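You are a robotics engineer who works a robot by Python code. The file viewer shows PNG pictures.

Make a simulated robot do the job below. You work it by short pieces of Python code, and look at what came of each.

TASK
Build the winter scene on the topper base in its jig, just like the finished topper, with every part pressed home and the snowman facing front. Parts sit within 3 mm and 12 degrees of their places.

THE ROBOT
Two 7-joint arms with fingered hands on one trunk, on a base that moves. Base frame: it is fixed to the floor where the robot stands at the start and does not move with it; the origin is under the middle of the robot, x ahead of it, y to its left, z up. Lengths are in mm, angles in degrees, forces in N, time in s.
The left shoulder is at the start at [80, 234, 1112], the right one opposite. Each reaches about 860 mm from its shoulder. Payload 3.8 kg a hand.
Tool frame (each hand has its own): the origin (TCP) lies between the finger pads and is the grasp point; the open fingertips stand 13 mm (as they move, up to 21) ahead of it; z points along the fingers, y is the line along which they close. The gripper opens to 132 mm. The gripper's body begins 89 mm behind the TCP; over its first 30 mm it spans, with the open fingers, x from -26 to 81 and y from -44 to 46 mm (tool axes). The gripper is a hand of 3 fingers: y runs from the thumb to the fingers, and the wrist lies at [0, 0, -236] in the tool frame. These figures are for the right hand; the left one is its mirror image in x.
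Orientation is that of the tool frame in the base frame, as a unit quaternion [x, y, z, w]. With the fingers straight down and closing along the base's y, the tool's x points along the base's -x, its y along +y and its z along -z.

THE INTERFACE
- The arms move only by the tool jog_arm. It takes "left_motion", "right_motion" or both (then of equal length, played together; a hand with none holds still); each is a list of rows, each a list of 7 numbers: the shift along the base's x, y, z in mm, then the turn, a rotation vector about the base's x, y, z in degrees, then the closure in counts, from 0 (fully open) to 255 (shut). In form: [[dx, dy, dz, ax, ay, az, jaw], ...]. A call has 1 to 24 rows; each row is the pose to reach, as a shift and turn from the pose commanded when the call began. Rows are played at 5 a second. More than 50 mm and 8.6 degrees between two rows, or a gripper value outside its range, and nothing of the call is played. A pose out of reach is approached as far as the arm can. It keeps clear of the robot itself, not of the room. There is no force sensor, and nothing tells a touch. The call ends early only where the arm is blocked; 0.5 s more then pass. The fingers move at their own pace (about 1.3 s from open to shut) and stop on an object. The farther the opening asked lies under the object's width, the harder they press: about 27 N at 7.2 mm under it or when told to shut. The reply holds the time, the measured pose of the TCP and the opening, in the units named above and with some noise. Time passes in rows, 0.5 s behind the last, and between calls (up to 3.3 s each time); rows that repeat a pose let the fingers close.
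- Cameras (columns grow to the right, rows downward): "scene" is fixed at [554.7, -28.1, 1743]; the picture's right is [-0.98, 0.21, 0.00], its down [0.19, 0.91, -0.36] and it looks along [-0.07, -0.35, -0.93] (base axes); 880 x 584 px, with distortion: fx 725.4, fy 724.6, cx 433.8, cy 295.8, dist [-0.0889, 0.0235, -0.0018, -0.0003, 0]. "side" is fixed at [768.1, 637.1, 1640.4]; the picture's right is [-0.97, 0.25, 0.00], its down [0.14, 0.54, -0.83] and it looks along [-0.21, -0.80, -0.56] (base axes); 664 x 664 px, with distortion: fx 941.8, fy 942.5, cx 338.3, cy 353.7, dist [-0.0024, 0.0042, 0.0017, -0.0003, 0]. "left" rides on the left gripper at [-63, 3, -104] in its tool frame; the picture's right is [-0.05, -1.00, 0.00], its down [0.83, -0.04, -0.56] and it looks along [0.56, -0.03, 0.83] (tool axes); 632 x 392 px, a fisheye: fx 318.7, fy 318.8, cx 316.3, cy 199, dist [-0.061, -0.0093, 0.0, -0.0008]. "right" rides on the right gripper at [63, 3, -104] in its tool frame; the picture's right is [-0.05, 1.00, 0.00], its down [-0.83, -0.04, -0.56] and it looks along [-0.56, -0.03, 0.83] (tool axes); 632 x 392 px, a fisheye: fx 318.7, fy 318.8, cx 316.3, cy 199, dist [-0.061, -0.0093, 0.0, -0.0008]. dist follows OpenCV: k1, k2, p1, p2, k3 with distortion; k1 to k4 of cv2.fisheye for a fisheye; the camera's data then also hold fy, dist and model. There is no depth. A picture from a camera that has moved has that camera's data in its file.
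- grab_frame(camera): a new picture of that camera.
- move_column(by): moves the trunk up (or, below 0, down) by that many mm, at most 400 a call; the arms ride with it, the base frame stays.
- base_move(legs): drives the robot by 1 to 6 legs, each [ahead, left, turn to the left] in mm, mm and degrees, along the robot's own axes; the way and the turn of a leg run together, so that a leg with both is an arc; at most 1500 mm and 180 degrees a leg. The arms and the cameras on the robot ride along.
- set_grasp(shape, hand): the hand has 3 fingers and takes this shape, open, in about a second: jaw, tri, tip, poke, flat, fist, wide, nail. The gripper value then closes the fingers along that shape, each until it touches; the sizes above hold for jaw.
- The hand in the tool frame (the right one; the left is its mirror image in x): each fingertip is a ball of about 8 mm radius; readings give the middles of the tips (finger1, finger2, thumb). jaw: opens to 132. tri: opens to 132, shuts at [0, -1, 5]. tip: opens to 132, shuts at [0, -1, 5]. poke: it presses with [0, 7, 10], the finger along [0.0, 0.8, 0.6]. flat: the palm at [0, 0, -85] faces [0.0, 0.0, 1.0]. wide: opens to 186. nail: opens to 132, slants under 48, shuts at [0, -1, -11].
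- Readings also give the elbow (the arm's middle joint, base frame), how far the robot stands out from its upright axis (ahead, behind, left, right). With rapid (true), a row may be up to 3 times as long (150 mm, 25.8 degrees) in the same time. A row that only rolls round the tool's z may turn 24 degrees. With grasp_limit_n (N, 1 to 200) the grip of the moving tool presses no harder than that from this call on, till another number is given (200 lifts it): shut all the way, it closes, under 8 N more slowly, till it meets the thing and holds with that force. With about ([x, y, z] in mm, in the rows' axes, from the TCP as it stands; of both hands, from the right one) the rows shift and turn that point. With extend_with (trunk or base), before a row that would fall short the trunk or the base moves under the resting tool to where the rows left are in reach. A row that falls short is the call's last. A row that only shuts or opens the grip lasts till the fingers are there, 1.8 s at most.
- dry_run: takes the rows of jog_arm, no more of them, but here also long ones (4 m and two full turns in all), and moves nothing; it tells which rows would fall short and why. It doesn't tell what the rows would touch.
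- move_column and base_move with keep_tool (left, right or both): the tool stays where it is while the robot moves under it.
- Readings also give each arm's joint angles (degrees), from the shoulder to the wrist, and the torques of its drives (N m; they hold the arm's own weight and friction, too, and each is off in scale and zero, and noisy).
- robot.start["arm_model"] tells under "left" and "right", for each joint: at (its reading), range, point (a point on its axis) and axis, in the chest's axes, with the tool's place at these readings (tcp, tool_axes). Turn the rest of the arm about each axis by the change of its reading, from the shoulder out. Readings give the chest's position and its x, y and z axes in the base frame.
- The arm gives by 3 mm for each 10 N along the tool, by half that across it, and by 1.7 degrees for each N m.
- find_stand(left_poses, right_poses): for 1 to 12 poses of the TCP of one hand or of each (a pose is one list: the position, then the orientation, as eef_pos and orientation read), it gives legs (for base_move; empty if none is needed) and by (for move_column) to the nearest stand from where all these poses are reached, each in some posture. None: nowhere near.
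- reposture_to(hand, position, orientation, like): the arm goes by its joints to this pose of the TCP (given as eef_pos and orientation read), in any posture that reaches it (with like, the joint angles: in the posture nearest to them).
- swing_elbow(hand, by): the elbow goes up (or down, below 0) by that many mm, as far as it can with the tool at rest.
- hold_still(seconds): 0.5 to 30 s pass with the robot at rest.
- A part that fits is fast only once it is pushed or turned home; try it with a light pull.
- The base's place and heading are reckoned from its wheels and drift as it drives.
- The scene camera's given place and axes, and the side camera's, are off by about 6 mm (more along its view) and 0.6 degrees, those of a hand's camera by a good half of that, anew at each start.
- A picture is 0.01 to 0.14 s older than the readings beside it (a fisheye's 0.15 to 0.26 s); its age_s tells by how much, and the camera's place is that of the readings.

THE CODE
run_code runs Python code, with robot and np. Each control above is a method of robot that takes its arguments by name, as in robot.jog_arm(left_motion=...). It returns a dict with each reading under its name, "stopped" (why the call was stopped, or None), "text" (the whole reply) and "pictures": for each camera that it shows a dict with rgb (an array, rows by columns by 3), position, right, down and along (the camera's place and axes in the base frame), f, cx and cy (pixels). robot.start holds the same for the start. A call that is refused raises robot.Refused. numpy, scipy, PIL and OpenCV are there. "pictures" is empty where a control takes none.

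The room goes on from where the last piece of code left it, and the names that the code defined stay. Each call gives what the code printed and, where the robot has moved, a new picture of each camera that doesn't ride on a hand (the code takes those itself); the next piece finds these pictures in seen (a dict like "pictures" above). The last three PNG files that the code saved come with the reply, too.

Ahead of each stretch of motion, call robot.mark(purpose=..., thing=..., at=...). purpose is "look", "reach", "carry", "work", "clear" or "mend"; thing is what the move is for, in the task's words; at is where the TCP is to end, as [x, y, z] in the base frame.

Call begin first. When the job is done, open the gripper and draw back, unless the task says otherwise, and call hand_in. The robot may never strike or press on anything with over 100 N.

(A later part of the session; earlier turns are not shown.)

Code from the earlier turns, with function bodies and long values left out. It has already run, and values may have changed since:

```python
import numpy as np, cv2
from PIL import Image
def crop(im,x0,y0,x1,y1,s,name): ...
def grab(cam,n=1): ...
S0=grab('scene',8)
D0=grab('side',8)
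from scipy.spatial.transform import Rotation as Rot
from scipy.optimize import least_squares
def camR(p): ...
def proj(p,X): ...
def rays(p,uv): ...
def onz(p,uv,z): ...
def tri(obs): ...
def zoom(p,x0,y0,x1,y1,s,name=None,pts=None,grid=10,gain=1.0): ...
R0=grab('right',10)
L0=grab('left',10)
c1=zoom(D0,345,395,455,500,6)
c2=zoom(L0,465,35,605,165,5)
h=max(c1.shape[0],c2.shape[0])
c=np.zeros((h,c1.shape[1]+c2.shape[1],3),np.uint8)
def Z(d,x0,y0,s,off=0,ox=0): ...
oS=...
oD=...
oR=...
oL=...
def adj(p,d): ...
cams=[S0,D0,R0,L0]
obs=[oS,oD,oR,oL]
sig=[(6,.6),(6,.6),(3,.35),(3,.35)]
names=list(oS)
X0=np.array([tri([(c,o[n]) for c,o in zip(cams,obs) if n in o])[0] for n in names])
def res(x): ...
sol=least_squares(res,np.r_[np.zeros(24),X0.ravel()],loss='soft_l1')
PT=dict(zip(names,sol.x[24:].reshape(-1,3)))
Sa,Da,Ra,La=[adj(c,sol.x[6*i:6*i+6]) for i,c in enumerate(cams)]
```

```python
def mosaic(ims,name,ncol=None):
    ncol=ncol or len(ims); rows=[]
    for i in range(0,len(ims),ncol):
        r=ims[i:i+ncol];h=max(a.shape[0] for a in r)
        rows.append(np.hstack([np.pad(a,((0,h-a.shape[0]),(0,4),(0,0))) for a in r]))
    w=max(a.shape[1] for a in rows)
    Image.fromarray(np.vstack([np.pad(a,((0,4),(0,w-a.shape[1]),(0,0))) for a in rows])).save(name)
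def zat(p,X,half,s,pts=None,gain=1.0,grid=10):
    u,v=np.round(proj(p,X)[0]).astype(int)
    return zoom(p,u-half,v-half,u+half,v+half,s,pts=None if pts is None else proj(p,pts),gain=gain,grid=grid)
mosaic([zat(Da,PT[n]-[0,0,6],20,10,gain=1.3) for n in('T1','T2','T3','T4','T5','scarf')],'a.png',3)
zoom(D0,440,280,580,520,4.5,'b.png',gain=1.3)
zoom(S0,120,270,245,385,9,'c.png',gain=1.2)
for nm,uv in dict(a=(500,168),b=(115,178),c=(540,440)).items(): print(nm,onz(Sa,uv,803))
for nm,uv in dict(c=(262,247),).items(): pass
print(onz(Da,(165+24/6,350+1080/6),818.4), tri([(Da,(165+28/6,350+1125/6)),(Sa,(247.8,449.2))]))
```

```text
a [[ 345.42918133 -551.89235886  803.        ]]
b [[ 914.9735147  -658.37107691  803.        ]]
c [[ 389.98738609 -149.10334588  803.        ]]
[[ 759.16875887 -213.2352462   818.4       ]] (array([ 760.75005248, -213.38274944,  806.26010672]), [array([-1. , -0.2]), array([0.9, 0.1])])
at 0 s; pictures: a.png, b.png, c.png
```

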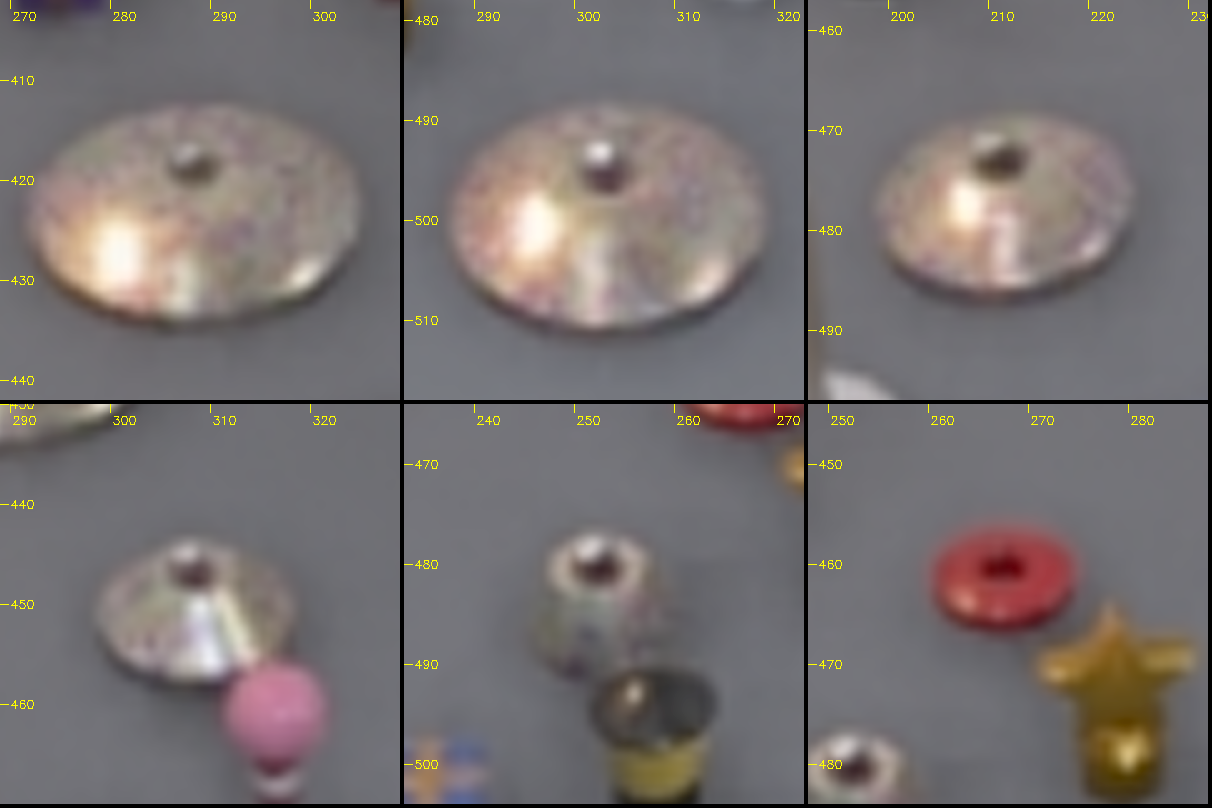

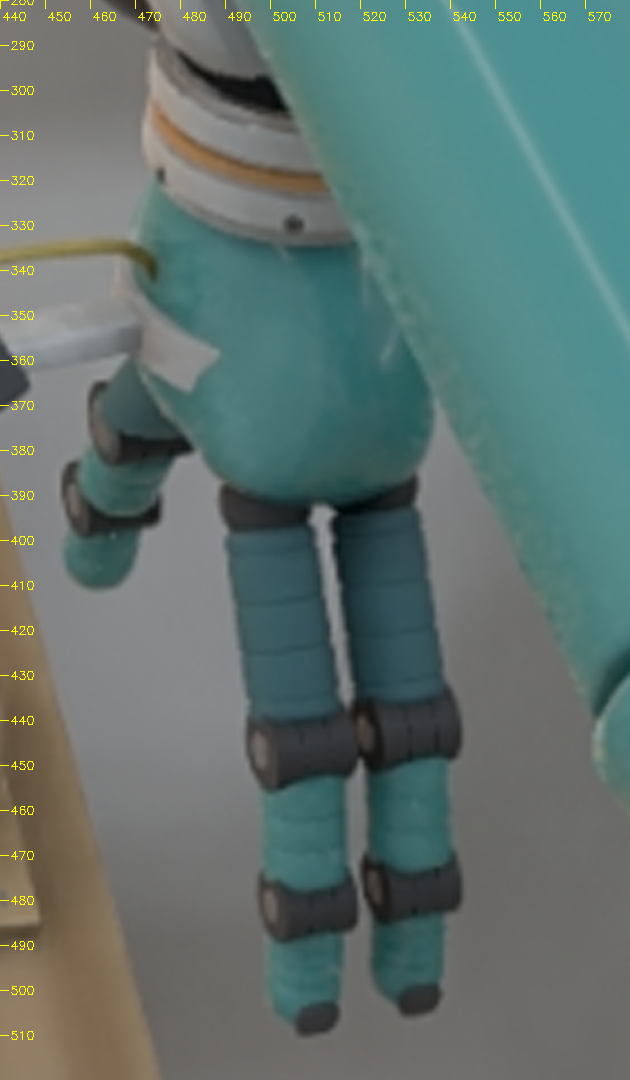

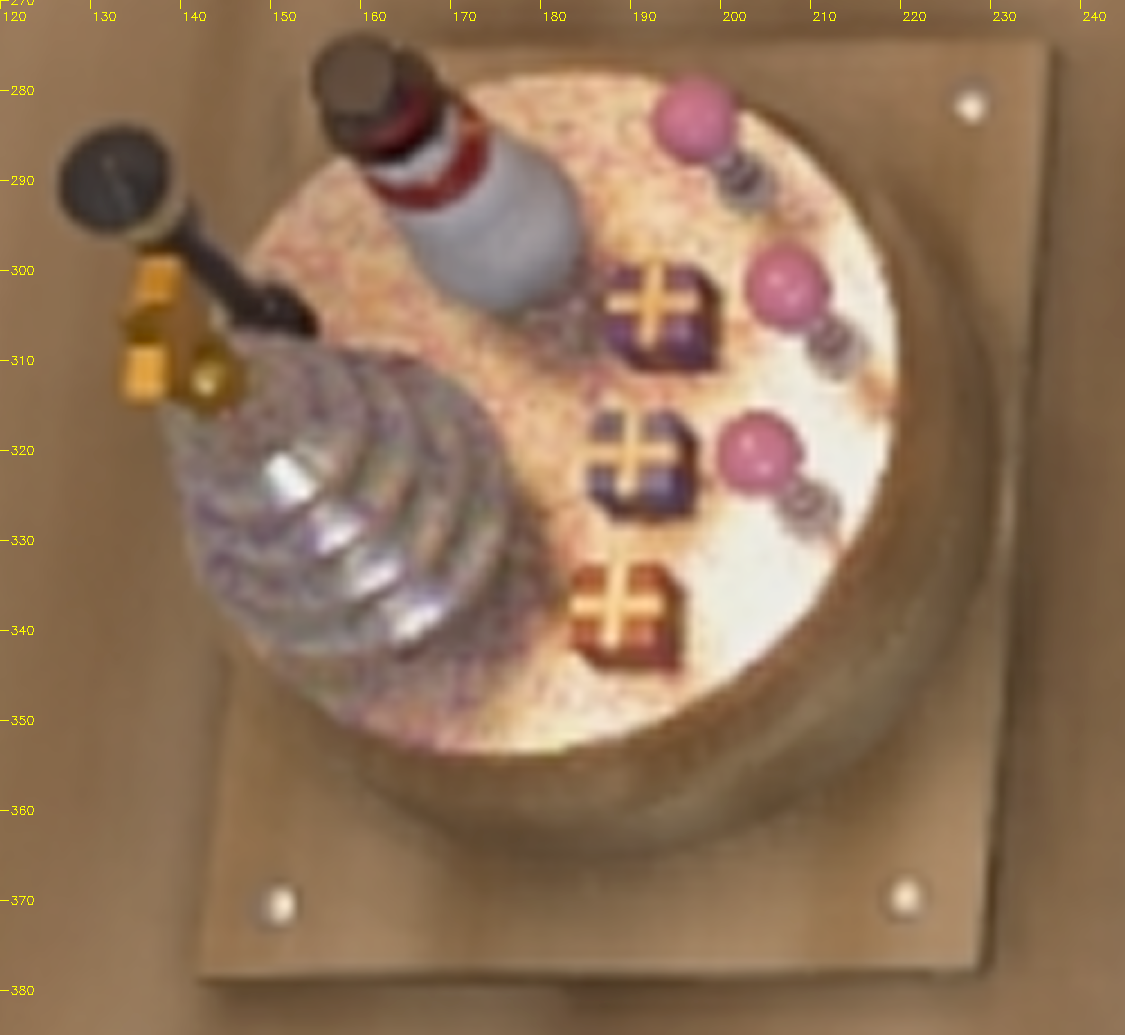

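```python
sS=Z(dict(purple=(657,305),blue=(633,463),red=(616,604),l1=(694,121),l2=(787,286),l3=(760,453),hat=(355,77),lamp=(115,180),star=(140,320)),120,270,9)
sR=Z(dict(l1=(301,464),l2=(453,427),l3=(584,432),star=(547,905),lamp=(350,795),hat=(330,730)),300,270,9)
sD=Z(dict(l1=(629,305),l2=(709,392),l3=(676,487),hat=(383,148),lamp=(160,217),star=(235,155)),50,355,8,off=0.5/8-0.5)
ang=np.degrees(np.arctan2(*( (PT['c1']-PT['c2']+PT['c4']-PT['c3'])[[1,0]])));print(ang, np.degrees(np.arctan2(*( (PT['c4']-PT['c1']+PT['c3']-PT['c2'])[[1,0]])))-90)
TA=-10.8
U=np.array([np.cos(np.radians(TA)),np.sin(np.radians(TA)),0]);V=np.array([-U[1],U[0],0]);ZZ=np.array([0,0,1.])
uvz=lambda X:np.array([X@U,X@V,X[2]])
for n in sR:
    X,e=tri([(Sa,sS[n]),(Ra,sR[n]),(Da,sD[n])]);print(n,uvz(X).round(1),e)
for n in ('purple','blue','red'): print(n,uvz(onz(Sa,sS[n],851.2+12.8)[0]).round(1))
for n in names: print(n,uvz(PT[n]).round(1))
# rims
rim={'T1':((577,765,284,465),(642,843,374,506)),'T2':((640,810,911,1081),(736,927,830,967)),'T3':((167,306,729,869),(203,358,710,822)),'T4':((718,828,558,667),(802,921,562,648)),'scarf':((502,582,645,726),(572,660,638,699)),'mid':((332,417,257,343),(381,472,338,429)),'head':((160,225,445,510),(198,268,483,554)),'sball':((77,190,976,1089),(107,235,863,991)),'lB':((335,391,529,583),(398,458,492,551))}
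for n,(a,b) in rim.items():
    cs=np.array([245+(a[0]+a[1])/11,235+(a[2]+a[3])/11]);cd=np.array([165+(b[0]+b[1])/12,350+(b[2]+b[3])/12])
    X,e=tri([(Sa,cs),(Da,cd)])
    ds=(a[1]-a[0])/5.5/725*((X-Sa['position'])@Sa['along']); dd=(b[1]-b[0])/6/942*((X-Da['position'])@Da['along'])
    print(n,X.round(1),'h',round(X[2]-818.4,1),'dia',round(ds,1),round(dd,1))
```

```text
-10.854571306158247 -10.614644873127261
l1 [ 850.9 -270.2  878.7] [array([ 0. , -0.1]), array([ 0.1, -0.2]), array([-0.2, -0.2])]
l2 [ 834.8 -244.5  879.1] [array([ 0. , -0.1]), array([ 0.2, -0.3]), array([-0.3, -0.2])]
l3 [ 836.9 -219.3  878.3] [array([-0.2,  0.1]), array([-0.1,  0.1]), array([0.3, 0.1])]
star [ 897.2 -215.2  951.5] [array([-0.3, -1.1]), array([ 0.8, -0.5]), array([-0.4, -0.1])]
lamp [ 919.3 -248.5  916. ] [array([-0.4, -0.5]), array([ 0.3, -0.2]), array([0.2, 0.1])]
hat [ 884.5 -260.3  920.1] [array([0.1, 0.4]), array([-0.2,  0. ]), array([-0. , -0.1])]
purple [ 858.8 -247.4  864. ]
blue [ 859.9 -223.2  864. ]
red [ 860.3 -202.   864. ]
purple [ 653.9 -316.9  831.2]
red [ 602.  -316.8  831.3]
blue [705.1 -97.7 831.1]
mid [ 708.4 -278.8  834.6]
head [ 751.3 -234.   831.3]
T1 [ 635.4 -260.   829.9]
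T4 [ 610.2 -198.5  830.3]
scarf [ 665.2 -181.4  823.8]
T3 [ 737.3 -154.   830.2]
T5 [ 684.3 -136.9  830. ]
T2 [ 621.  -104.6  832. ]
lA [ 757.3 -261.2  845.6]
lB [ 705.4 -206.8  845.3]
lC [ 601.4 -152.   845.1]
trunk [ 757.4 -316.7  895. ]
post [ 757.1 -206.9  870. ]
sdow [757.  -97.  877.2]
sball [756.8 -96.6 831.3]
hat [ 698.2 -239.3  831.2]
c1 [ 786.6 -346.7  818.4]
c2 [ 572.6 -346.4  818.4]
c3 [571.7 -67.4 818.4]
c4 [785.6 -67.5 818.4]
hlamp [ 529.8 -219.6  851.2]
hsnow [ 496.  -232.4  851.2]
htree [ 508.9 -186.5  851.2]
hg1 [ 469.9 -218.5  851.2]
hg2 [ 471.  -195.6  851.2]
hg3 [ 470.9 -172.6  851.2]
hl1 [ 462.1 -241.5  851.2]
hl2 [ 446.  -215.8  851.2]
hl3 [ 448.  -190.7  851.1]
T1 [ 575.3 -374.4  821.7] h 3.3 dia 46.2 46.6
T2 [ 589.8 -219.5  822. ] h 3.6 dia 39.4 40.0
T3 [ 695.4 -289.6  822.2] h 3.8 dia 32.9 33.4
T4 [ 562.1 -308.9  822.7] h 4.3 dia 26.4 26.6
scarf [ 619.4 -302.4  822.3] h 3.9 dia 19.1 19.4
mid [ 643.6 -406.7  827.4] h 9.0 dia 20.9 21.3
head [ 694.1 -370.3  826.4] h 8.0 dia 15.8 15.9
sball [ 725.2 -236.8  830.7] h 12.3 dia 25.9 26.4
lB [ 654.1 -335.5  844.8] h 26.4 dia 13.2 13.3
at 0 s; pictures: none, as the robot has not moved
```

```python
R0m=np.diag([-1.,1,-1])
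def Rpsi(psi): return Rot.from_euler('z',psi,degrees=True).as_matrix()@R0m
def quat(R): return Rot.from_matrix(R).as_quat().tolist()
for psi in (-10.8,79.2,-100.8):
    ps=[list(PT[n][:2])+[z]+quat(Rpsi(psi)) for n,z in (('trunk',830),('sball',830),('post',840),('lA',845),('red',830),('T2',825),('hl2',880),('htree',970),('hg1',863),('trunk',930),('sball',920))]
    r=robot.find_stand(right_poses=ps); print(psi,r['text'])
for n in ('trunk','sball','purple','blue','hl2'):
    d=np.r_[PT[n][:2],832]-np.array(robot.start['right_eef_pos'])
    r=robot.dry_run(right_motion=[[*d,0,0,79,150]]);print(n,r['text'])
```

```text
-10.8 legs: [[150.0, -75.0, 0.0]]
by: -200.0
79.2 legs: [[150.0, -75.0, 0.0]]
by: -200.0
-100.8 legs: [[150.0, -75.0, 0.0]]
by: -200.0
trunk right hand would fall short: row 1 (row 1: the arm is stretched; short by 27.0 mm and 5.0 degrees; the last pose is in reach with the trunk moved by -100.0 mm; with extend_with the robot looks for a place from which the rows are in reach)
right fingertips at the last pose, as now bent (base frame): [[609.0, -451.0, 827.0], [614.0, -428.0, 827.0], [758.0, -468.0, 828.0]]
sball right hand would fall short: row 1 (row 1: the arm is stretched; short by 31.0 mm and 5.0 degrees; the last pose is in reach with the trunk moved by -150.0 mm; with extend_with the robot looks for a place from which the rows are in reach)
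right fingertips at the last pose, as now bent (base frame): [[650.0, -235.0, 827.0], [654.0, -211.0, 827.0], [798.0, -252.0, 828.0]]
purple every row is in reach
right fingertips at the last pose, as now bent (base frame): [[507.0, -432.0, 827.0], [512.0, -408.0, 827.0], [656.0, -449.0, 828.0]]
blue every row is in reach
right fingertips at the last pose, as now bent (base frame): [[599.0, -226.0, 827.0], [603.0, -203.0, 827.0], [747.0, -243.0, 828.0]]
hl2 every row is in reach
right fingertips at the last pose, as now bent (base frame): [[322.0, -294.0, 827.0], [327.0, -270.0, 827.0], [471.0, -310.0, 828.0]]
at 0 s; pictures: scene, side
```

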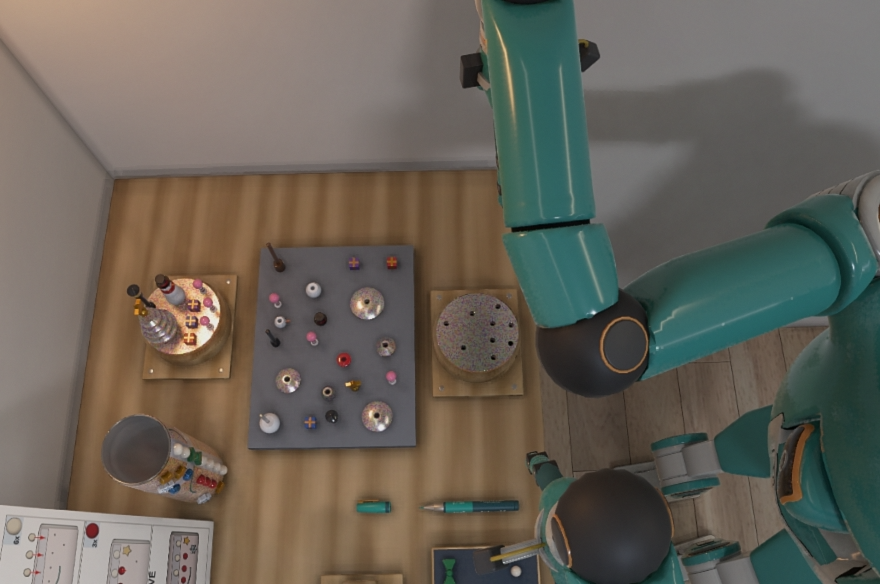

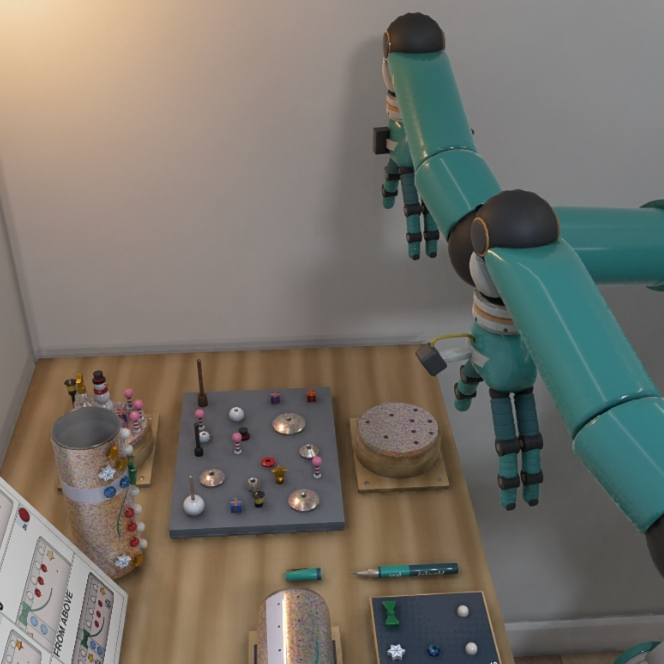

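```python
p0=np.array(robot.start['right_eef_pos'])
tests=(('trunk',828),('sball',828),('post',840),('trunk',900),('sball',900),('red',828),('T2',822),('hl2',875),('htree',975),('hg1',863),('hl1',920))
for sh in ([70,0],[100,0],[130,0]):
  for psi in (-10.8,79.2,-100.8):
    out=[]
    for n,z in tests:
        d=np.r_[PT[n][:2]-sh,z]-p0
        r=robot.dry_run(right_motion=[[*d,0,0,psi,150]])
        t=r['text'].split('\n')[0]
        if 'every row' not in t: out.append((n,z,t[35:130]))
    print(sh,psi,out)
print({k:v for k,v in r.items() if k!='pictures'})
```

```text
[70, 0] -10.8 [('T2', 822, '(row 1: the arm would meet the other arm; short by 23.0 mm and 1.0 degrees; another posture of ')]
[70, 0] 79.2 [('T2', 822, '(row 1: the arm would meet the other arm; short by 23.0 mm and 5.0 degrees; another posture of ')]
[70, 0] -100.8 [('T2', 822, '(row 1: the arm would meet the other arm; short by 49.0 mm and 14.0 degrees; another posture of')]
[100, 0] -10.8 [('T2', 822, '(row 1: the arm would meet the other arm; short by 9.0 mm and 0.0 degrees; another posture of t'), ('hl2', 875, '(row 1: joint 3, 4 at its end (1 is at the shoulder); short by 23.0 mm and 1.0 degrees; another')]
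[100, 0] 79.2 [('T2', 822, '(row 1: the arm would meet the other arm; short by 11.0 mm and 3.0 degrees; another posture of '), ('hl2', 875, '(row 1: joint 3, 4 at its end (1 is at the shoulder); short by 26.0 mm and 8.0 degrees; another')]
[100, 0] -100.8 [('T2', 822, '(row 1: the arm would meet the other arm; short by 38.0 mm and 11.0 degrees; another posture of'), ('hl2', 875, '(row 1: joint 3, 4 at its end (1 is at the shoulder); short by 26.0 mm and 9.0 degrees; another')]
[130, 0] -10.8 [('hl2', 875, '(row 1: joint 4 at its end (1 is at the shoulder); short by 74.0 mm and 3.0 degrees; the last p'), ('hg1', 863, '(row 1: joint 3, 4 at its end (1 is at the shoulder); short by 35.0 mm and 1.0 degrees; another'), ('hl1', 920, '(row 1: joint 4 at its end (1 is at the shoulder); short by 33.0 mm and 2.0 degrees; another po')]
[130, 0] 79.2 [('hl2', 875, '(row 1: joint 4 at its end (1 is at the shoulder); short by 71.0 mm and 21.0 degrees; the last '), ('hg1', 863, '(row 1: joint 3, 4 at its end (1 is at the shoulder); short by 35.0 mm and 10.0 degrees; anothe'), ('hl1', 920, '(row 1: joint 4 at its end (1 is at the shoulder); short by 31.0 mm and 11.0 degrees; another p')]
[130, 0] -100.8 [('sball', 828, '(row 1: the arm would meet the other arm; short by 31.0 mm and 8.0 degrees; another posture of '), ('sball', 900, '(row 1: the arm would meet the other arm; short by 9.0 mm and 3.0 degrees; another posture of t'), ('hl2', 875, '(row 1: joint 1, 4 at its end (1 is at the shoulder); short by 63.0 mm and 23.0 degrees; the la'), ('hg1', 863, '(row 1: joint 3, 4 at its end (1 is at the shoulder); short by 35.0 mm and 13.0 degrees; anothe'), ('hl1', 920, '(row 1: joint 1, 4 at its end (1 is at the shoulder); short by 25.0 mm and 10.0 degrees; anothe')]
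{'stopped': None, 'text': 'right hand would fall short: row 1 (row 1: joint 1, 4 at its end (1 is at the shoulder); short by 25.0 mm and 10.0 degrees; another posture of the arm reaches the last pose; with extend_with the robot looks for a place from which the rows are in reach)\nright fingertips at the last pose, as now bent (base frame): [[353.0, -326.0, 915.0], [349.0, -350.0, 915.0], [204.0, -310.0, 916.0]]', 'right hand would fall short': 'row 1 (row 1: joint 1, 4 at its end (1 is at the shoulder); short by 25.0 mm and 10.0 degrees; another posture of the arm reaches the last pose; with extend_with the robot looks for a place from which the rows are in reach)', 'right fingertips at the last pose, as now bent (base frame)': [[353.0, -326.0, 915.0], [349.0, -350.0, 915.0], [204.0, -310.0, 916.0]]}
at 0 s; pictures: scene, side
```

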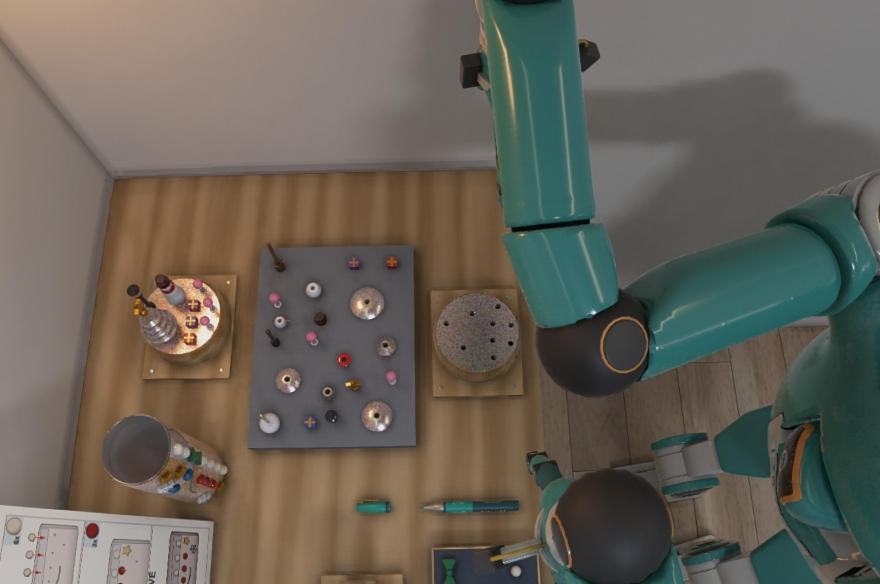

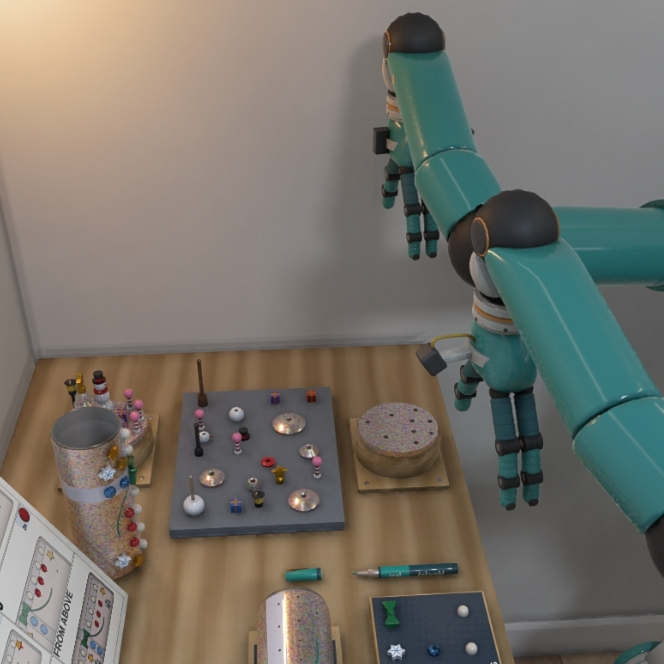

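```python
robot.mark(purpose="reach",thing="purple present",at=[583,-434,880])
r=robot.base_move(legs=[[68,25,0]])
print(r['text'])
r=robot.set_grasp(shape='tri',hand='right')
print(r['text'])
```

```text
time_s: 1.4
left_eef_pos: [504.7, 1.9, 1036.5]
left_orientation: [-0.001, 1.0, -0.001, 0.0]
left_opening: 132.1
left_shape: jaw
left_fingertips: [[-12.0, 74.3, 4.8], [12.4, 74.3, 5.2], [-0.1, -75.2, 4.5]]
left_joint angles: [119.2, 34.7, -56.5, 93.0, -79.6, 109.0, -2.5]
left_joint torques: [15.84, 4.41, 5.57, -0.69, -0.09, 0.05, -0.28]
left_elbow: [463.8, 280.5, 1169.2]
right_eef_pos: [463.3, -409.3, 1077.2]
right_orientation: [-0.001, 1.0, 0.0, -0.001]
right_opening: 131.7
right_shape: jaw
right_fingertips: [[12.0, 73.5, 4.6], [-12.7, 73.8, 5.5], [-0.2, -75.4, 4.5]]
right_joint angles: [126.1, 10.7, 77.8, 105.2, 72.2, 115.2, -4.9]
right_joint torques: [15.0, 2.1, -6.06, -0.25, -0.03, -0.05, 0.0]
right_elbow: [459.3, -143.6, 1176.5]
trunk travel left (down, up): [-400.0, 82.0]
robot x, y, heading: [67.1, 24.9, -0.2]
stands out: [527.0, 280.0, 320.0, 520.0]
chest position: [99.9, 24.5, 1100.1]
chest axes: [[0.9144, 0.0014, -0.4049], [-0.0016, 1.0, -0.0003], [0.4049, 0.0009, 0.9144]]
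time_s: 2.3
left_eef_pos: [504.6, 1.9, 1036.2]
left_orientation: [-0.001, 1.0, -0.001, 0.001]
left_opening: 132.1
left_shape: jaw
left_fingertips: [[-12.0, 74.3, 4.8], [12.4, 74.3, 5.2], [-0.1, -75.2, 4.5]]
left_joint angles: [119.2, 34.7, -56.5, 93.0, -79.6, 109.0, -2.5]
left_joint torques: [15.38, 4.3, 5.51, -0.55, -0.13, 0.03, -0.23]
left_elbow: [463.4, 281.9, 1172.0]
right_eef_pos: [462.0, -410.3, 1076.8]
right_orientation: [-0.001, 1.0, 0.0, -0.001]
right_opening: 131.7
right_shape: tri
right_fingertips: [[12.0, 73.5, 4.6], [-12.7, 73.8, 5.5], [-0.2, -75.4, 4.5]]
right_joint angles: [126.1, 10.7, 77.8, 105.2, 72.2, 115.2, -4.9]
right_joint torques: [14.86, 2.89, -5.27, -0.29, 0.04, -0.02, -0.11]
right_elbow: [459.9, -141.1, 1177.9]
trunk travel left (down, up): [-400.0, 82.0]
robot x, y, heading: [67.3, 25.0, -0.2]
stands out: [526.0, 280.0, 319.0, 521.0]
chest position: [100.1, 24.6, 1100.4]
chest axes: [[0.9148, 0.0014, -0.404], [-0.0016, 1.0, 0.0], [0.404, 0.0006, 0.9148]]
at 2 s; pictures: scene, side
```

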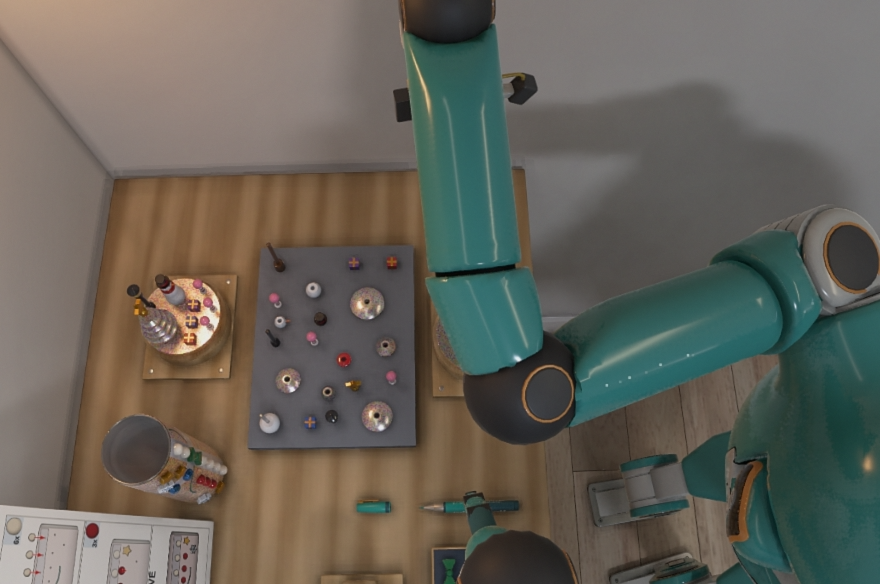

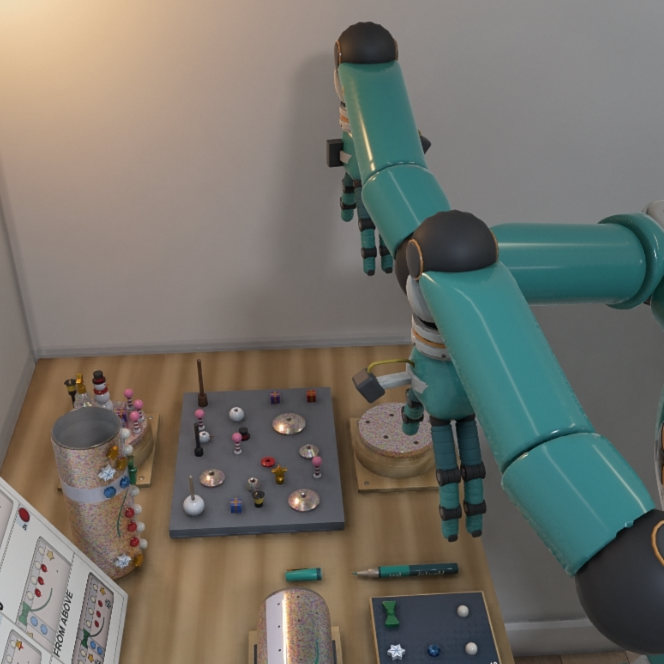

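```python
LAST=r
R1=grab('right',6); R1['st']=r
def Rq(q): return Rot.from_quat(q).as_matrix()
CMD=dict(p=np.array([462.6,-409.8,1077.0]),R=Rpsi(-0.1),j=0)
def J(op): return float(np.clip(255*(1-op/132.),0,255))
LOG=[]
def show(r,full=False):
    R=Rq(r['right_orientation']); e=Rot.from_matrix(R@CMD['R'].T).as_rotvec()*57.3
    print('t',r['time_s'],'stop',r['stopped'],'pos',r['right_eef_pos'],'err',(np.array(r['right_eef_pos'])-CMD['p']).round(1),'rot',e.round(2),'open',r['right_opening'])
    print('   tips',r['right_fingertips'],'elbow',r['right_elbow'],'q',r['right_joint angles'],'tau',r['right_joint torques'])
    if full: print(r['text'])
def play(poses,left=None,quiet=False,**kw):
    """poses: list of (p,R,j) absolute"""
    global LAST
    rows=[[*(np.array(p)-CMD['p']),*np.degrees(Rot.from_matrix(R@CMD['R'].T).as_rotvec()),j] for p,R,j in poses]
    rows=[[float(round(x,3)) for x in row] for row in rows]
    if left is not None: kw['left_motion']=left
    r=robot.jog_arm(right_motion=rows,**kw)
    CMD.update(p=np.array(poses[-1][0],float),R=poses[-1][1],j=poses[-1][2])
    LAST=r; LOG.append((dict(CMD),{k:v for k,v in r.items() if k!='pictures'}))
    if not quiet or r['stopped']: show(r,full=bool(r['stopped']))
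    return r
def smooth(t): return t*t*(3-2*t)
def path(wps,R1=None,j1=None,step=35,rad=25,jspan=(0,0.8),rspan=(0,1),nmin=2):
    """rounded polyline from CMD through wps, eased; rotation and jaw run along"""
    P=[CMD['p']]+[np.array(w,float) for w in wps]
    pts=[P[0]]
    for i in range(1,len(P)-1):
        a,b,c=P[i-1],P[i],P[i+1]; la=np.linalg.norm(b-a);lc=np.linalg.norm(c-b)
        ra=min(rad,la*0.5);rc=min(rad,lc*0.5)
        s=b+(a-b)/max(la,1e-9)*ra;e=b+(c-b)/max(lc,1e-9)*rc
        for t in np.linspace(0,1,12): pts.append((1-t)**2*s+2*t*(1-t)*b+t*t*e)
    pts.append(P[-1]);pts=np.array(pts)
    L=np.r_[0,np.cumsum(np.linalg.norm(np.diff(pts,axis=0),axis=1)+1e-9)]
    R0=CMD['R'];R1=R0 if R1 is None else R1; rv=Rot.from_matrix(R1@R0.T).as_rotvec()
    j0=CMD['j'];j1=j0 if j1 is None else j1
    for n in range(nmin,25):
        t=np.arange(1,n+1)/n; s=smooth(t)*L[-1]
        pp=np.stack([np.interp(s,L,pts[:,k]) for k in range(3)],1)
        tr=np.clip((t-rspan[0])/(rspan[1]-rspan[0]),0,1); fr=0.5*tr+0.5*smooth(tr)
        if np.max(np.linalg.norm(np.diff(np.vstack([P[0],pp]),axis=0),axis=1))<=step and np.max(np.diff(np.r_[0,fr]))*np.degrees(np.linalg.norm(rv))<=8.4: break
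    fj=np.clip((t-jspan[0])/(jspan[1]-jspan[0]),0,1)
    return [(pp[i],Rot.from_rotvec(rv*fr[i]).as_matrix()@R0,j0+(j1-j0)*fj[i]) for i in range(n)]
RA=Rpsi(TA+90)
ps=path([[583,-434,940],[583,-434,866]],RA,J(32),rad=60)
n=len(ps);left=[[*(np.array([-60,230,0])*smooth((i+1)/n)),0,0,0,0] for i in range(n)]
print(n,robot.dry_run(left_motion=left,right_motion=[[*(p-CMD['p']),*np.degrees(Rot.from_matrix(R@CMD['R'].T).as_rotvec()),j] for p,R,j in ps])['text'])
r=play(ps,left)
print(r['text'],r['pictures'].keys())
R2=grab('right',6);R2['st']=r
zoom(R2,0,0,632,392,2,'a.png',grid=50)
```

```text
12 every row is in reach
left fingertips at the last pose, as now bent (base frame): [[457.0, 305.0, 1032.0], [433.0, 305.0, 1032.0], [445.0, 156.0, 1032.0]]
right fingertips at the last pose, as now bent (base frame): [[507.0, -432.0, 861.0], [512.0, -409.0, 861.0], [656.0, -448.0, 862.0]]
t 5.1 stop None pos [583.4, -435.2, 866.4] err [ 0.4 -1.2  0.4] rot [0.35 0.29 0.09] open 31.5
   tips [[12.3, 23.2, 5.2], [-12.2, 22.1, 4.3], [-0.6, -24.1, 4.1]] elbow [467.4, -163.6, 1134.7] q [121.0, 12.6, 113.5, 86.3, 84.7, 83.5, -61.6] tau [16.85, 3.66, -6.54, 0.48, 0.04, -0.07, -0.04]
time_s: 5.1
left_eef_pos: [444.1, 231.3, 1035.3]
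left_orientation: [-0.001, 1.0, -0.001, 0.0]
left_opening: 132.1
left_shape: jaw
left_fingertips: [[-12.0, 74.3, 4.8], [12.4, 74.3, 5.2], [-0.1, -75.2, 4.5]]
left_joint angles: [115.2, 81.7, -58.9, 124.6, -63.8, 101.0, -16.2]
left_joint torques: [10.66, 1.89, 4.71, -2.04, -0.14, 0.1, -0.19]
left_elbow: [334.0, 500.1, 1201.1]
right_eef_pos: [583.4, -435.2, 866.4]
right_orientation: [-0.638, 0.77, 0.004, 0.0]
right_opening: 31.5
right_shape: tri
right_fingertips: [[12.3, 23.2, 5.2], [-12.2, 22.1, 4.3], [-0.6, -24.1, 4.1]]
right_joint angles: [121.0, 12.6, 113.5, 86.3, 84.7, 83.5, -61.6]
right_joint torques: [16.85, 3.66, -6.54, 0.48, 0.04, -0.07, -0.04]
right_elbow: [467.4, -163.6, 1134.7]
left joints allow a turn about the tool's z of: [160.0, -190.0]
right joints allow a turn about the tool's z of: [230.0, -110.0]
trunk travel left (down, up): [-400.0, 82.0]
robot x, y, heading: [67.3, 25.0, -0.2]
stands out: [583.0, 280.0, 542.0, 548.0]
chest position: [100.0, 24.6, 1100.4]
chest axes: [[0.9148, 0.0014, -0.4039], [-0.0015, 1.0, 0.0], [0.4039, 0.0006, 0.9148]] dict_keys([])
at 5 s; pictures: scene, side, a.png
```

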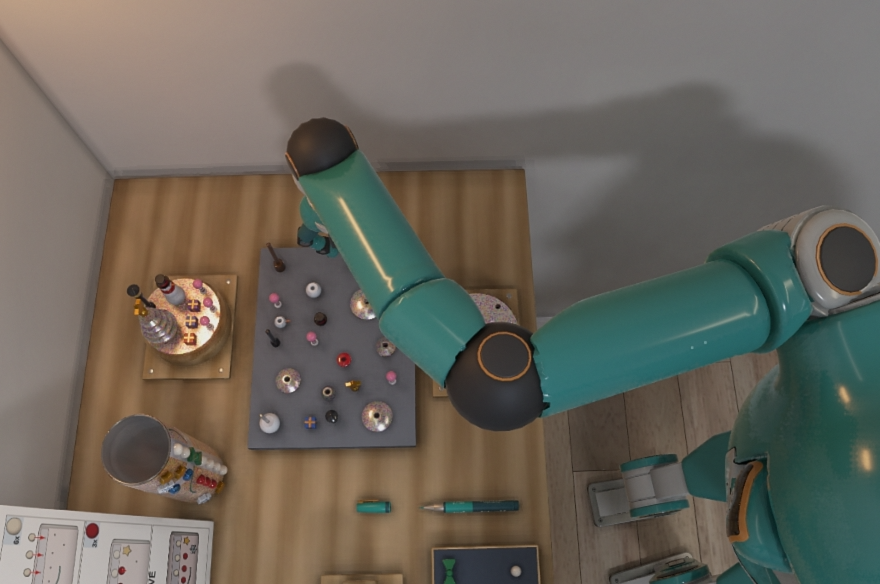

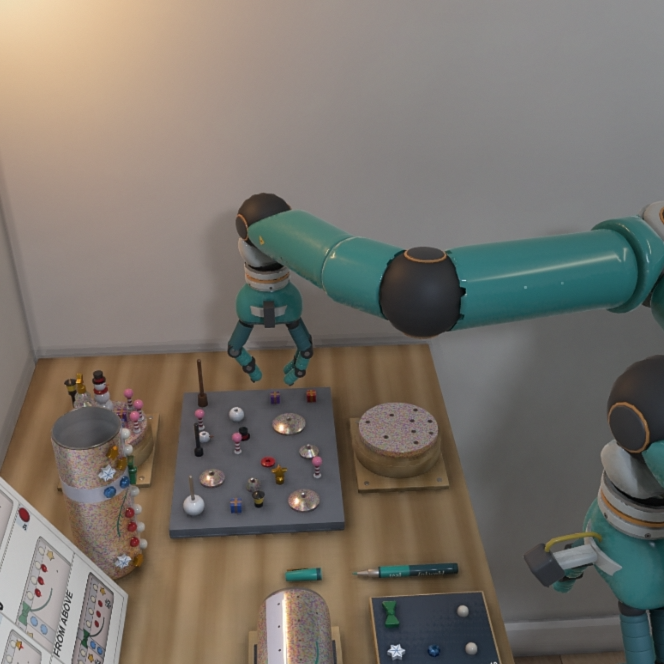

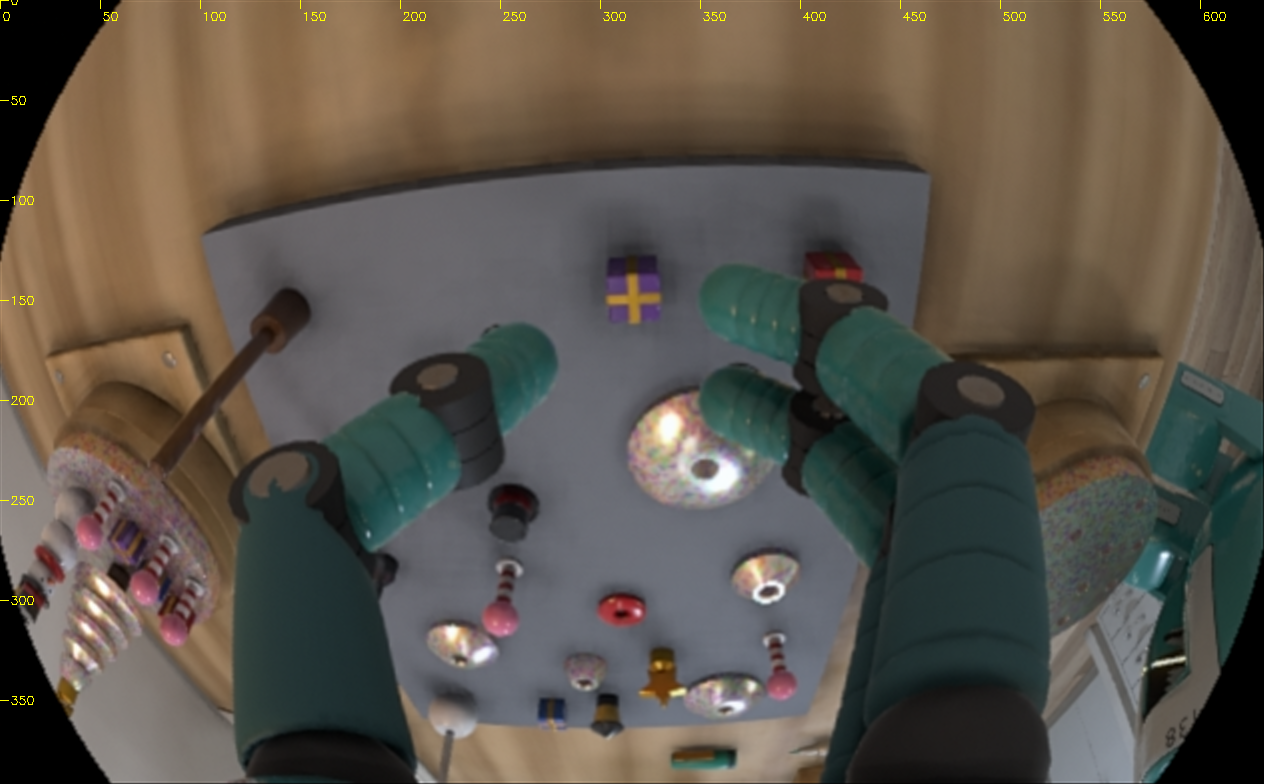

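```python
D2=grab('side',4)
zoom(Da|{'rgb':D2['rgb']},215,290,335,410,7,'a.png',gain=1.3)
zoom(R2,200,110,440,380,4.5,'b.png',pts=proj(R2,[PT[n] for n in names if n[0]!='c']),grid=20,gain=1.2)
Image.fromarray(zoom(R1,280,30,540,300,4,pts=proj(R1,[PT[n] for n in names]),grid=20)).save('c.png')
for p in (R0,R1,R2):
    st=p.get('st',robot.start);R=Rq(st['right_orientation'])
    print((R.T@(p['position']-st['right_eef_pos'])).round(2),(camR(p)@R).round(4).tolist())
```

```text
[  63.01    3.6  -104.47] [[-0.0507, 0.9987, 0.0006], [-0.8291, -0.0417, -0.5576], [-0.5568, -0.0287, 0.8301]]
[  62.1     3.02 -105.08] [[-0.0531, 0.9986, -0.0014], [-0.8292, -0.0449, -0.5571], [-0.5564, -0.0284, 0.8304]]
[  63.76    3.75 -104.81] [[-0.0522, 0.9986, 0.0029], [-0.8307, -0.0418, -0.5551], [-0.5543, -0.0314, 0.8318]]
at 5 s; pictures: a.png, b.png, c.png
```

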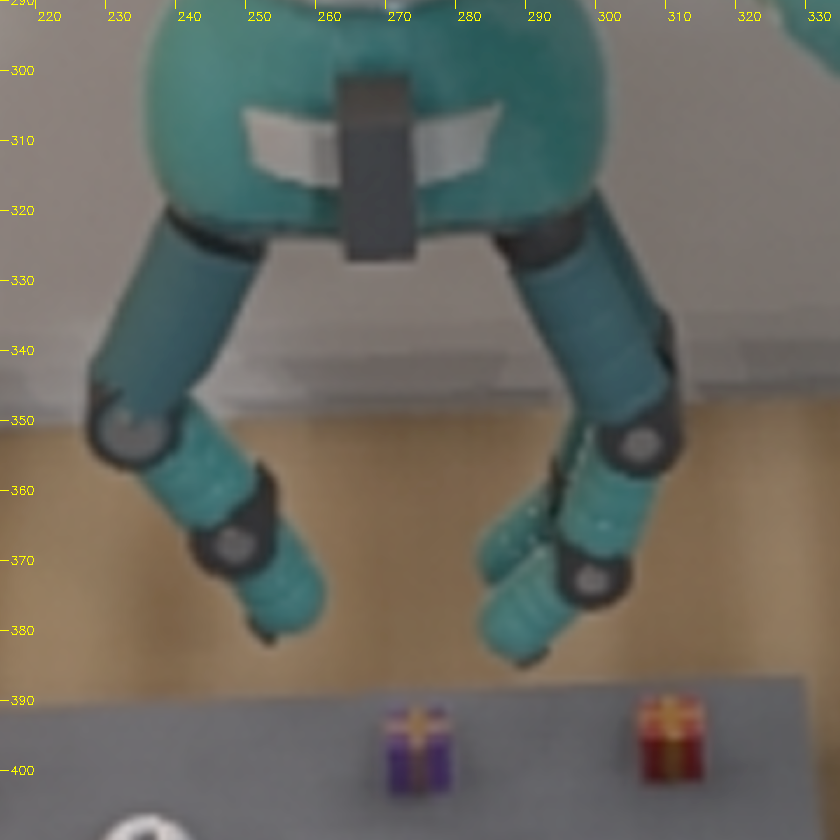

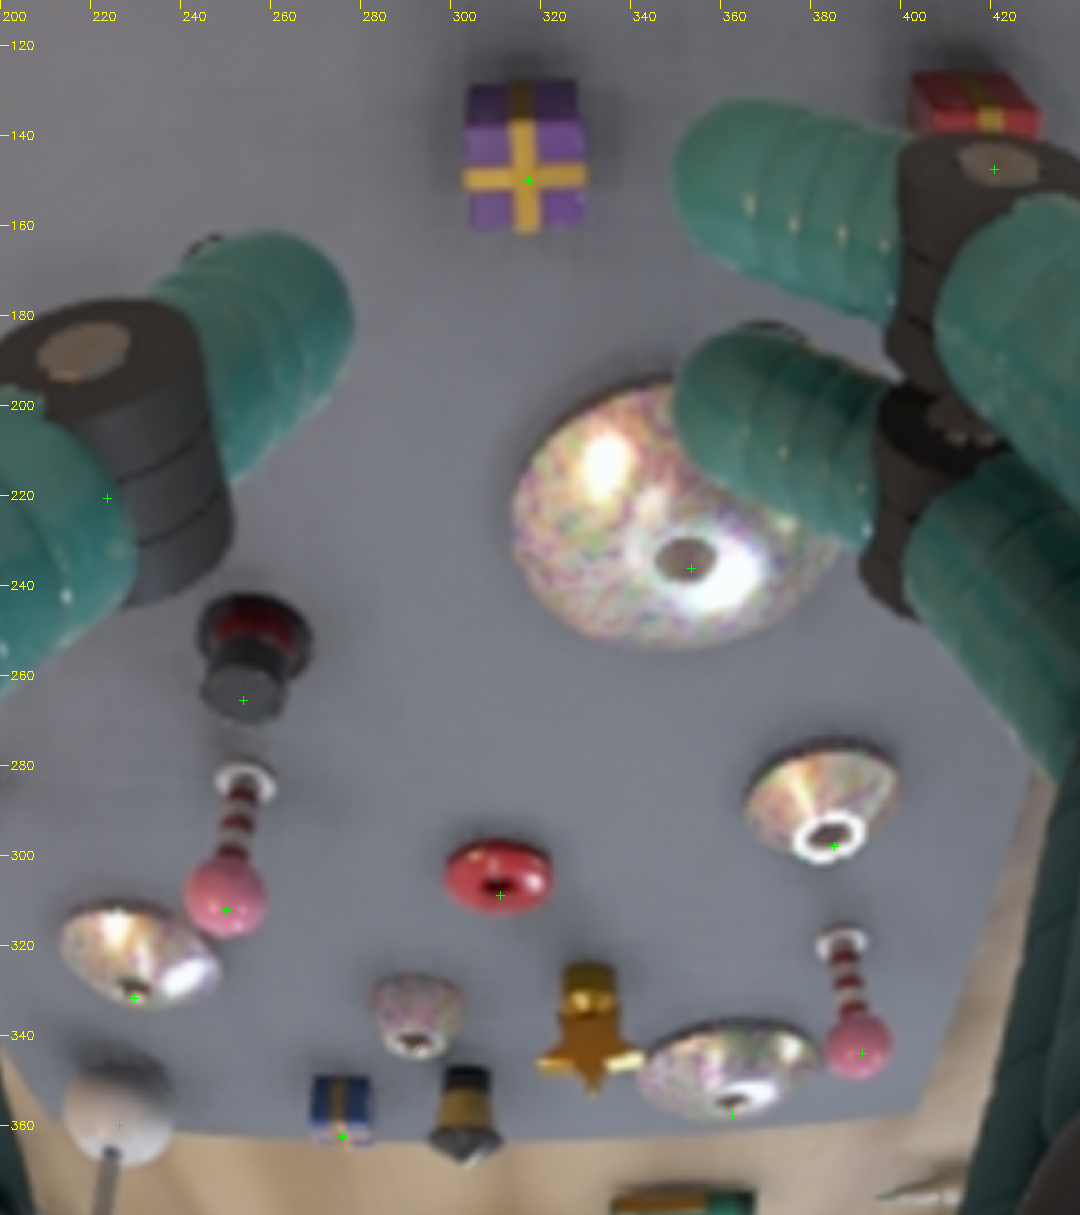

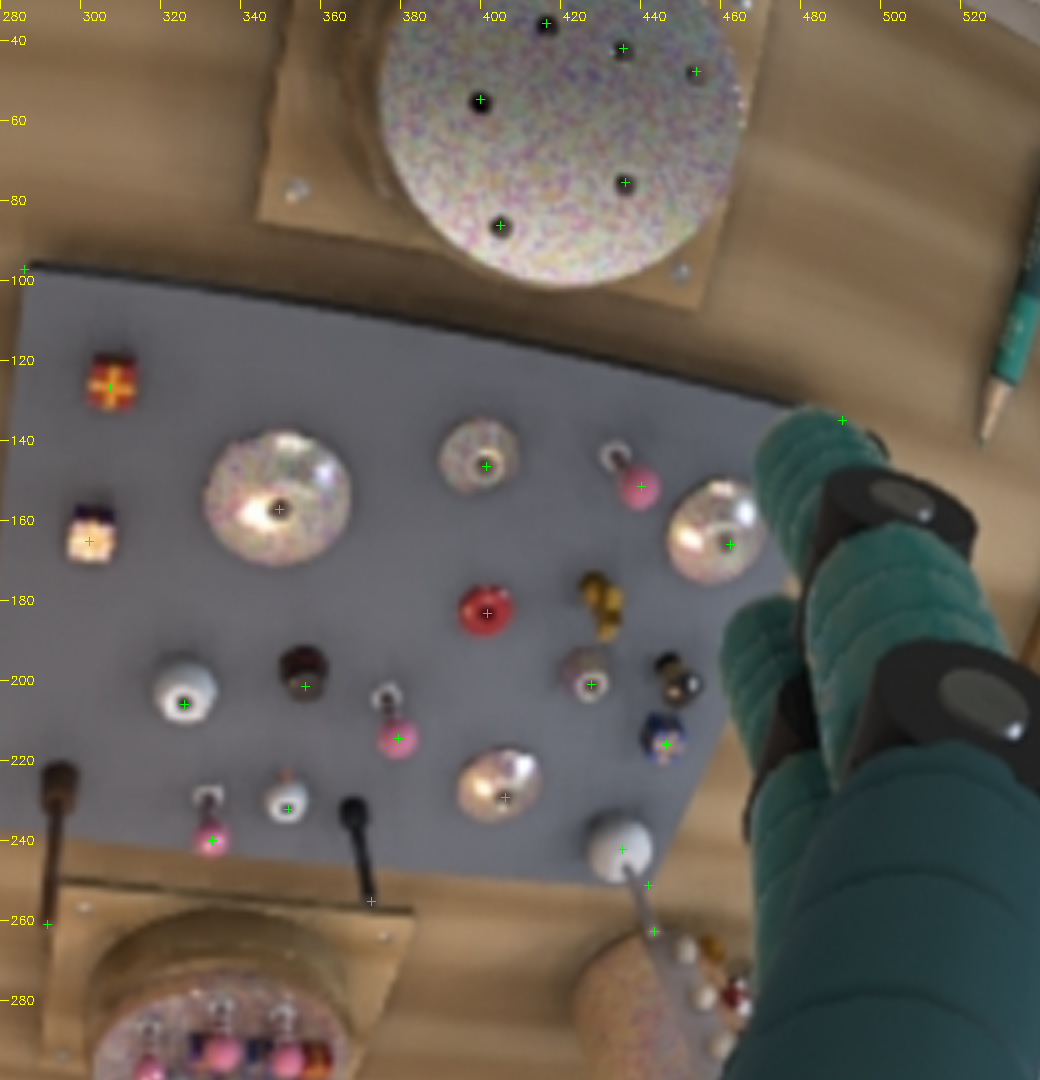

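```python
oR2=Z(dict(purple=(525,177),T1=(686,560),hat=(243,690),lB=(226,896),T4=(829,836),scarf=(498,884),T3=(133,988),T5=(414,1042),T2=(732,1101),lC=(858,1046),sball=(119,1112)),200,110,4.5)
oR2.update(Z(dict(trunk=(158,467),c1=(203,233),c2=(930,175)),0,0,2))
oR1=Z(dict(hsnow=(481,103),htree=(625,184),hlamp=(501,227),hg1=(546,26),hg2=(624,50),hg3=(696,73),red=(112,386),purple=(92,540),T1=(279,509),T4=(486,465),lC=(640,487),T2=(729,545),scarf=(486,612),mid=(184,704),lB=(398,738),lA=(211,840),head=(287,807),T5=(591,684),T3=(504,796),blue=(665,744),sball=(620,849)),280,30,4)
R0['st']=robot.start
# nominal mount
MP=np.array([63.1,3.4,-104.5]); MR=camR(dict(right=[-0.0515,0.9987,0.0],down=[-0.8297,-0.0428,-0.5565],along=[-0.5558,-0.0287,0.8308]))
def toolpose(p):
    st=p['st'];Ra_=Rq(st['right_orientation']);Rb=camR(p).T@MR
    R=Rot.from_matrix([Ra_,Rb]).mean().as_matrix()
    return 0.5*(np.array(st['right_eef_pos'])+p['position']-Rb@MP),R
def handcam(p,T,R,m):
    q=dict(p);Rc=MR@Rot.from_rotvec(np.radians(m[3:])).as_matrix().T@R.T
    q['position']=T+R@(MP+m[:3]);q['right'],q['down'],q['along']=Rc;return q
def pert(T,R,d): return T+d[:3],Rot.from_rotvec(np.radians(d[3:6])).as_matrix()@R
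tc=handcam(R2,np.zeros(3),np.eye(3),np.zeros(6))
print(((proj(tc,R2['st']['right_fingertips'])-[200,110])*4.5).round(0))
VIEWS=[(R0,oR,(1.5,.15)),(R1,oR1,(.4,.1)),(R2,oR2,(.4,.1))]
TIPOBS=[]
HN=[n for n in names if n[0]=='h' and n not in('head','hat')]
def BA():
    global PT,Sa,Da,MOUNT
    nv=len(VIEWS);tp=[toolpose(v[0]) for v in VIEWS]
    def res(x):
        r=[];X=x[24+6*nv:].reshape(-1,3)
        def add(q,o,s=0.3): r.append(((proj(q,X[[names.index(n) for n in o]])-np.array(list(o.values())))/s).ravel())
        for i,(c,o,s) in enumerate(((S0,oS,(6,.6)),(D0,oD,(6,.6)),(L0,oL,(3.3,.38)))):
            d=x[6*i:6*i+6];add(adj(c,d),o);r.append(d[:3]/s[0]);r.append(d[3:]/s[1])
        m=x[18:24];r.append(m[:3]/2.5);r.append(m[3:]/.35)
        for i,(c,o,s) in enumerate(VIEWS):
            d=x[24+6*i:30+6*i];add(handcam(c,*pert(*tp[i],d),m),o);r.append(d[:3]/[s[0],s[0],.4]);r.append(d[3:]/[.1,.1,s[1]])
        tc=handcam(R2,np.zeros(3),np.eye(3),m)
        for P3,uv in TIPOBS: r.append((proj(tc,P3)[0]-uv)/1.0)
        for grp in (HN,('c1','c2','c3','c4')):
            hz=X[[names.index(n) for n in grp],2]; r.append((hz-hz.mean())/0.05)
        return np.concatenate(r)
    s=least_squares(res,np.r_[np.zeros(24+6*nv),np.array([PT[n] for n in names]).ravel()],loss='soft_l1')
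    x=s.x;print('rms',np.sqrt(np.mean(s.fun**2)).round(2));print(x[:24+6*nv].reshape(-1,6).round(2))
    PT=dict(zip(names,x[24+6*nv:].reshape(-1,3)));Sa=adj(S0,x[:6]);Da=adj(D0,x[6:12]);MOUNT=x[18:24]
    return s
old=dict(PT);s=BA()
for n in ('purple','red','blue','c1','c3','hg1','htree'): print(n,PT[n].round(1),(PT[n]-old[n]).round(1))
tc=handcam(R2,np.zeros(3),np.eye(3),MOUNT)
print(((proj(tc,R2['st']['right_fingertips'])-[200,110])*4.5).round(0))
def sphere(cam,C,r,n=24):
    d=C-cam['position'];d/=np.linalg.norm(d);a=np.cross(d,[0.3,0.5,0.8]);a/=np.linalg.norm(a);b=np.cross(d,a)
    t=np.linspace(0,2*np.pi,n,endpoint=False);return C+r*(np.outer(np.cos(t),a)+np.outer(np.sin(t),b))
pts=np.vstack([proj(tc,sphere(tc,np.array(c,float),7.6)) for c in R2['st']['right_fingertips']])
zoom(R2,225,115,405,240,6,'a.png',pts=pts,gain=1.2)
```

```text
[[787. 168.]
 [766. 413.]
 [253. 329.]]
rms 0.55
[[-3.67  6.17 -1.97  0.1  -0.32  0.18]
 [ 0.91  1.62  3.24  0.26 -0.   -0.16]
 [-0.08 -0.07 -2.33  0.19  0.01 -0.03]
 [ 0.18  1.52 -1.    0.24  0.11 -0.04]
 [ 0.3   0.01 -0.08  0.02  0.02  0.01]
 [ 0.02  0.01  0.03  0.   -0.02  0.01]
 [-0.03 -0.04  0.06 -0.02 -0.04 -0.01]]
purple [ 582.5 -432.9  829.5] [-0.5  0.8 -1.7]
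red [ 531.3 -423.3  829.5] [-0.6  0.6 -1.8]
blue [ 673.8 -227.3  828.9] [-0.4  0.8 -2.2]
c1 [ 707.  -487.2  816.3] [-0.7  0.8 -2.1]
c3 [ 548.3 -172.4  816.3] [-0.7  0.9 -2.1]
hg1 [ 419.9 -301.9  849.7] [-0.7  0.8 -1.5]
htree [ 464.2 -277.7  849.7] [-0.7  0.9 -1.5]
[[773. 168.]
 [753. 412.]
 [244. 327.]]
at 5 s; pictures: a.png
```

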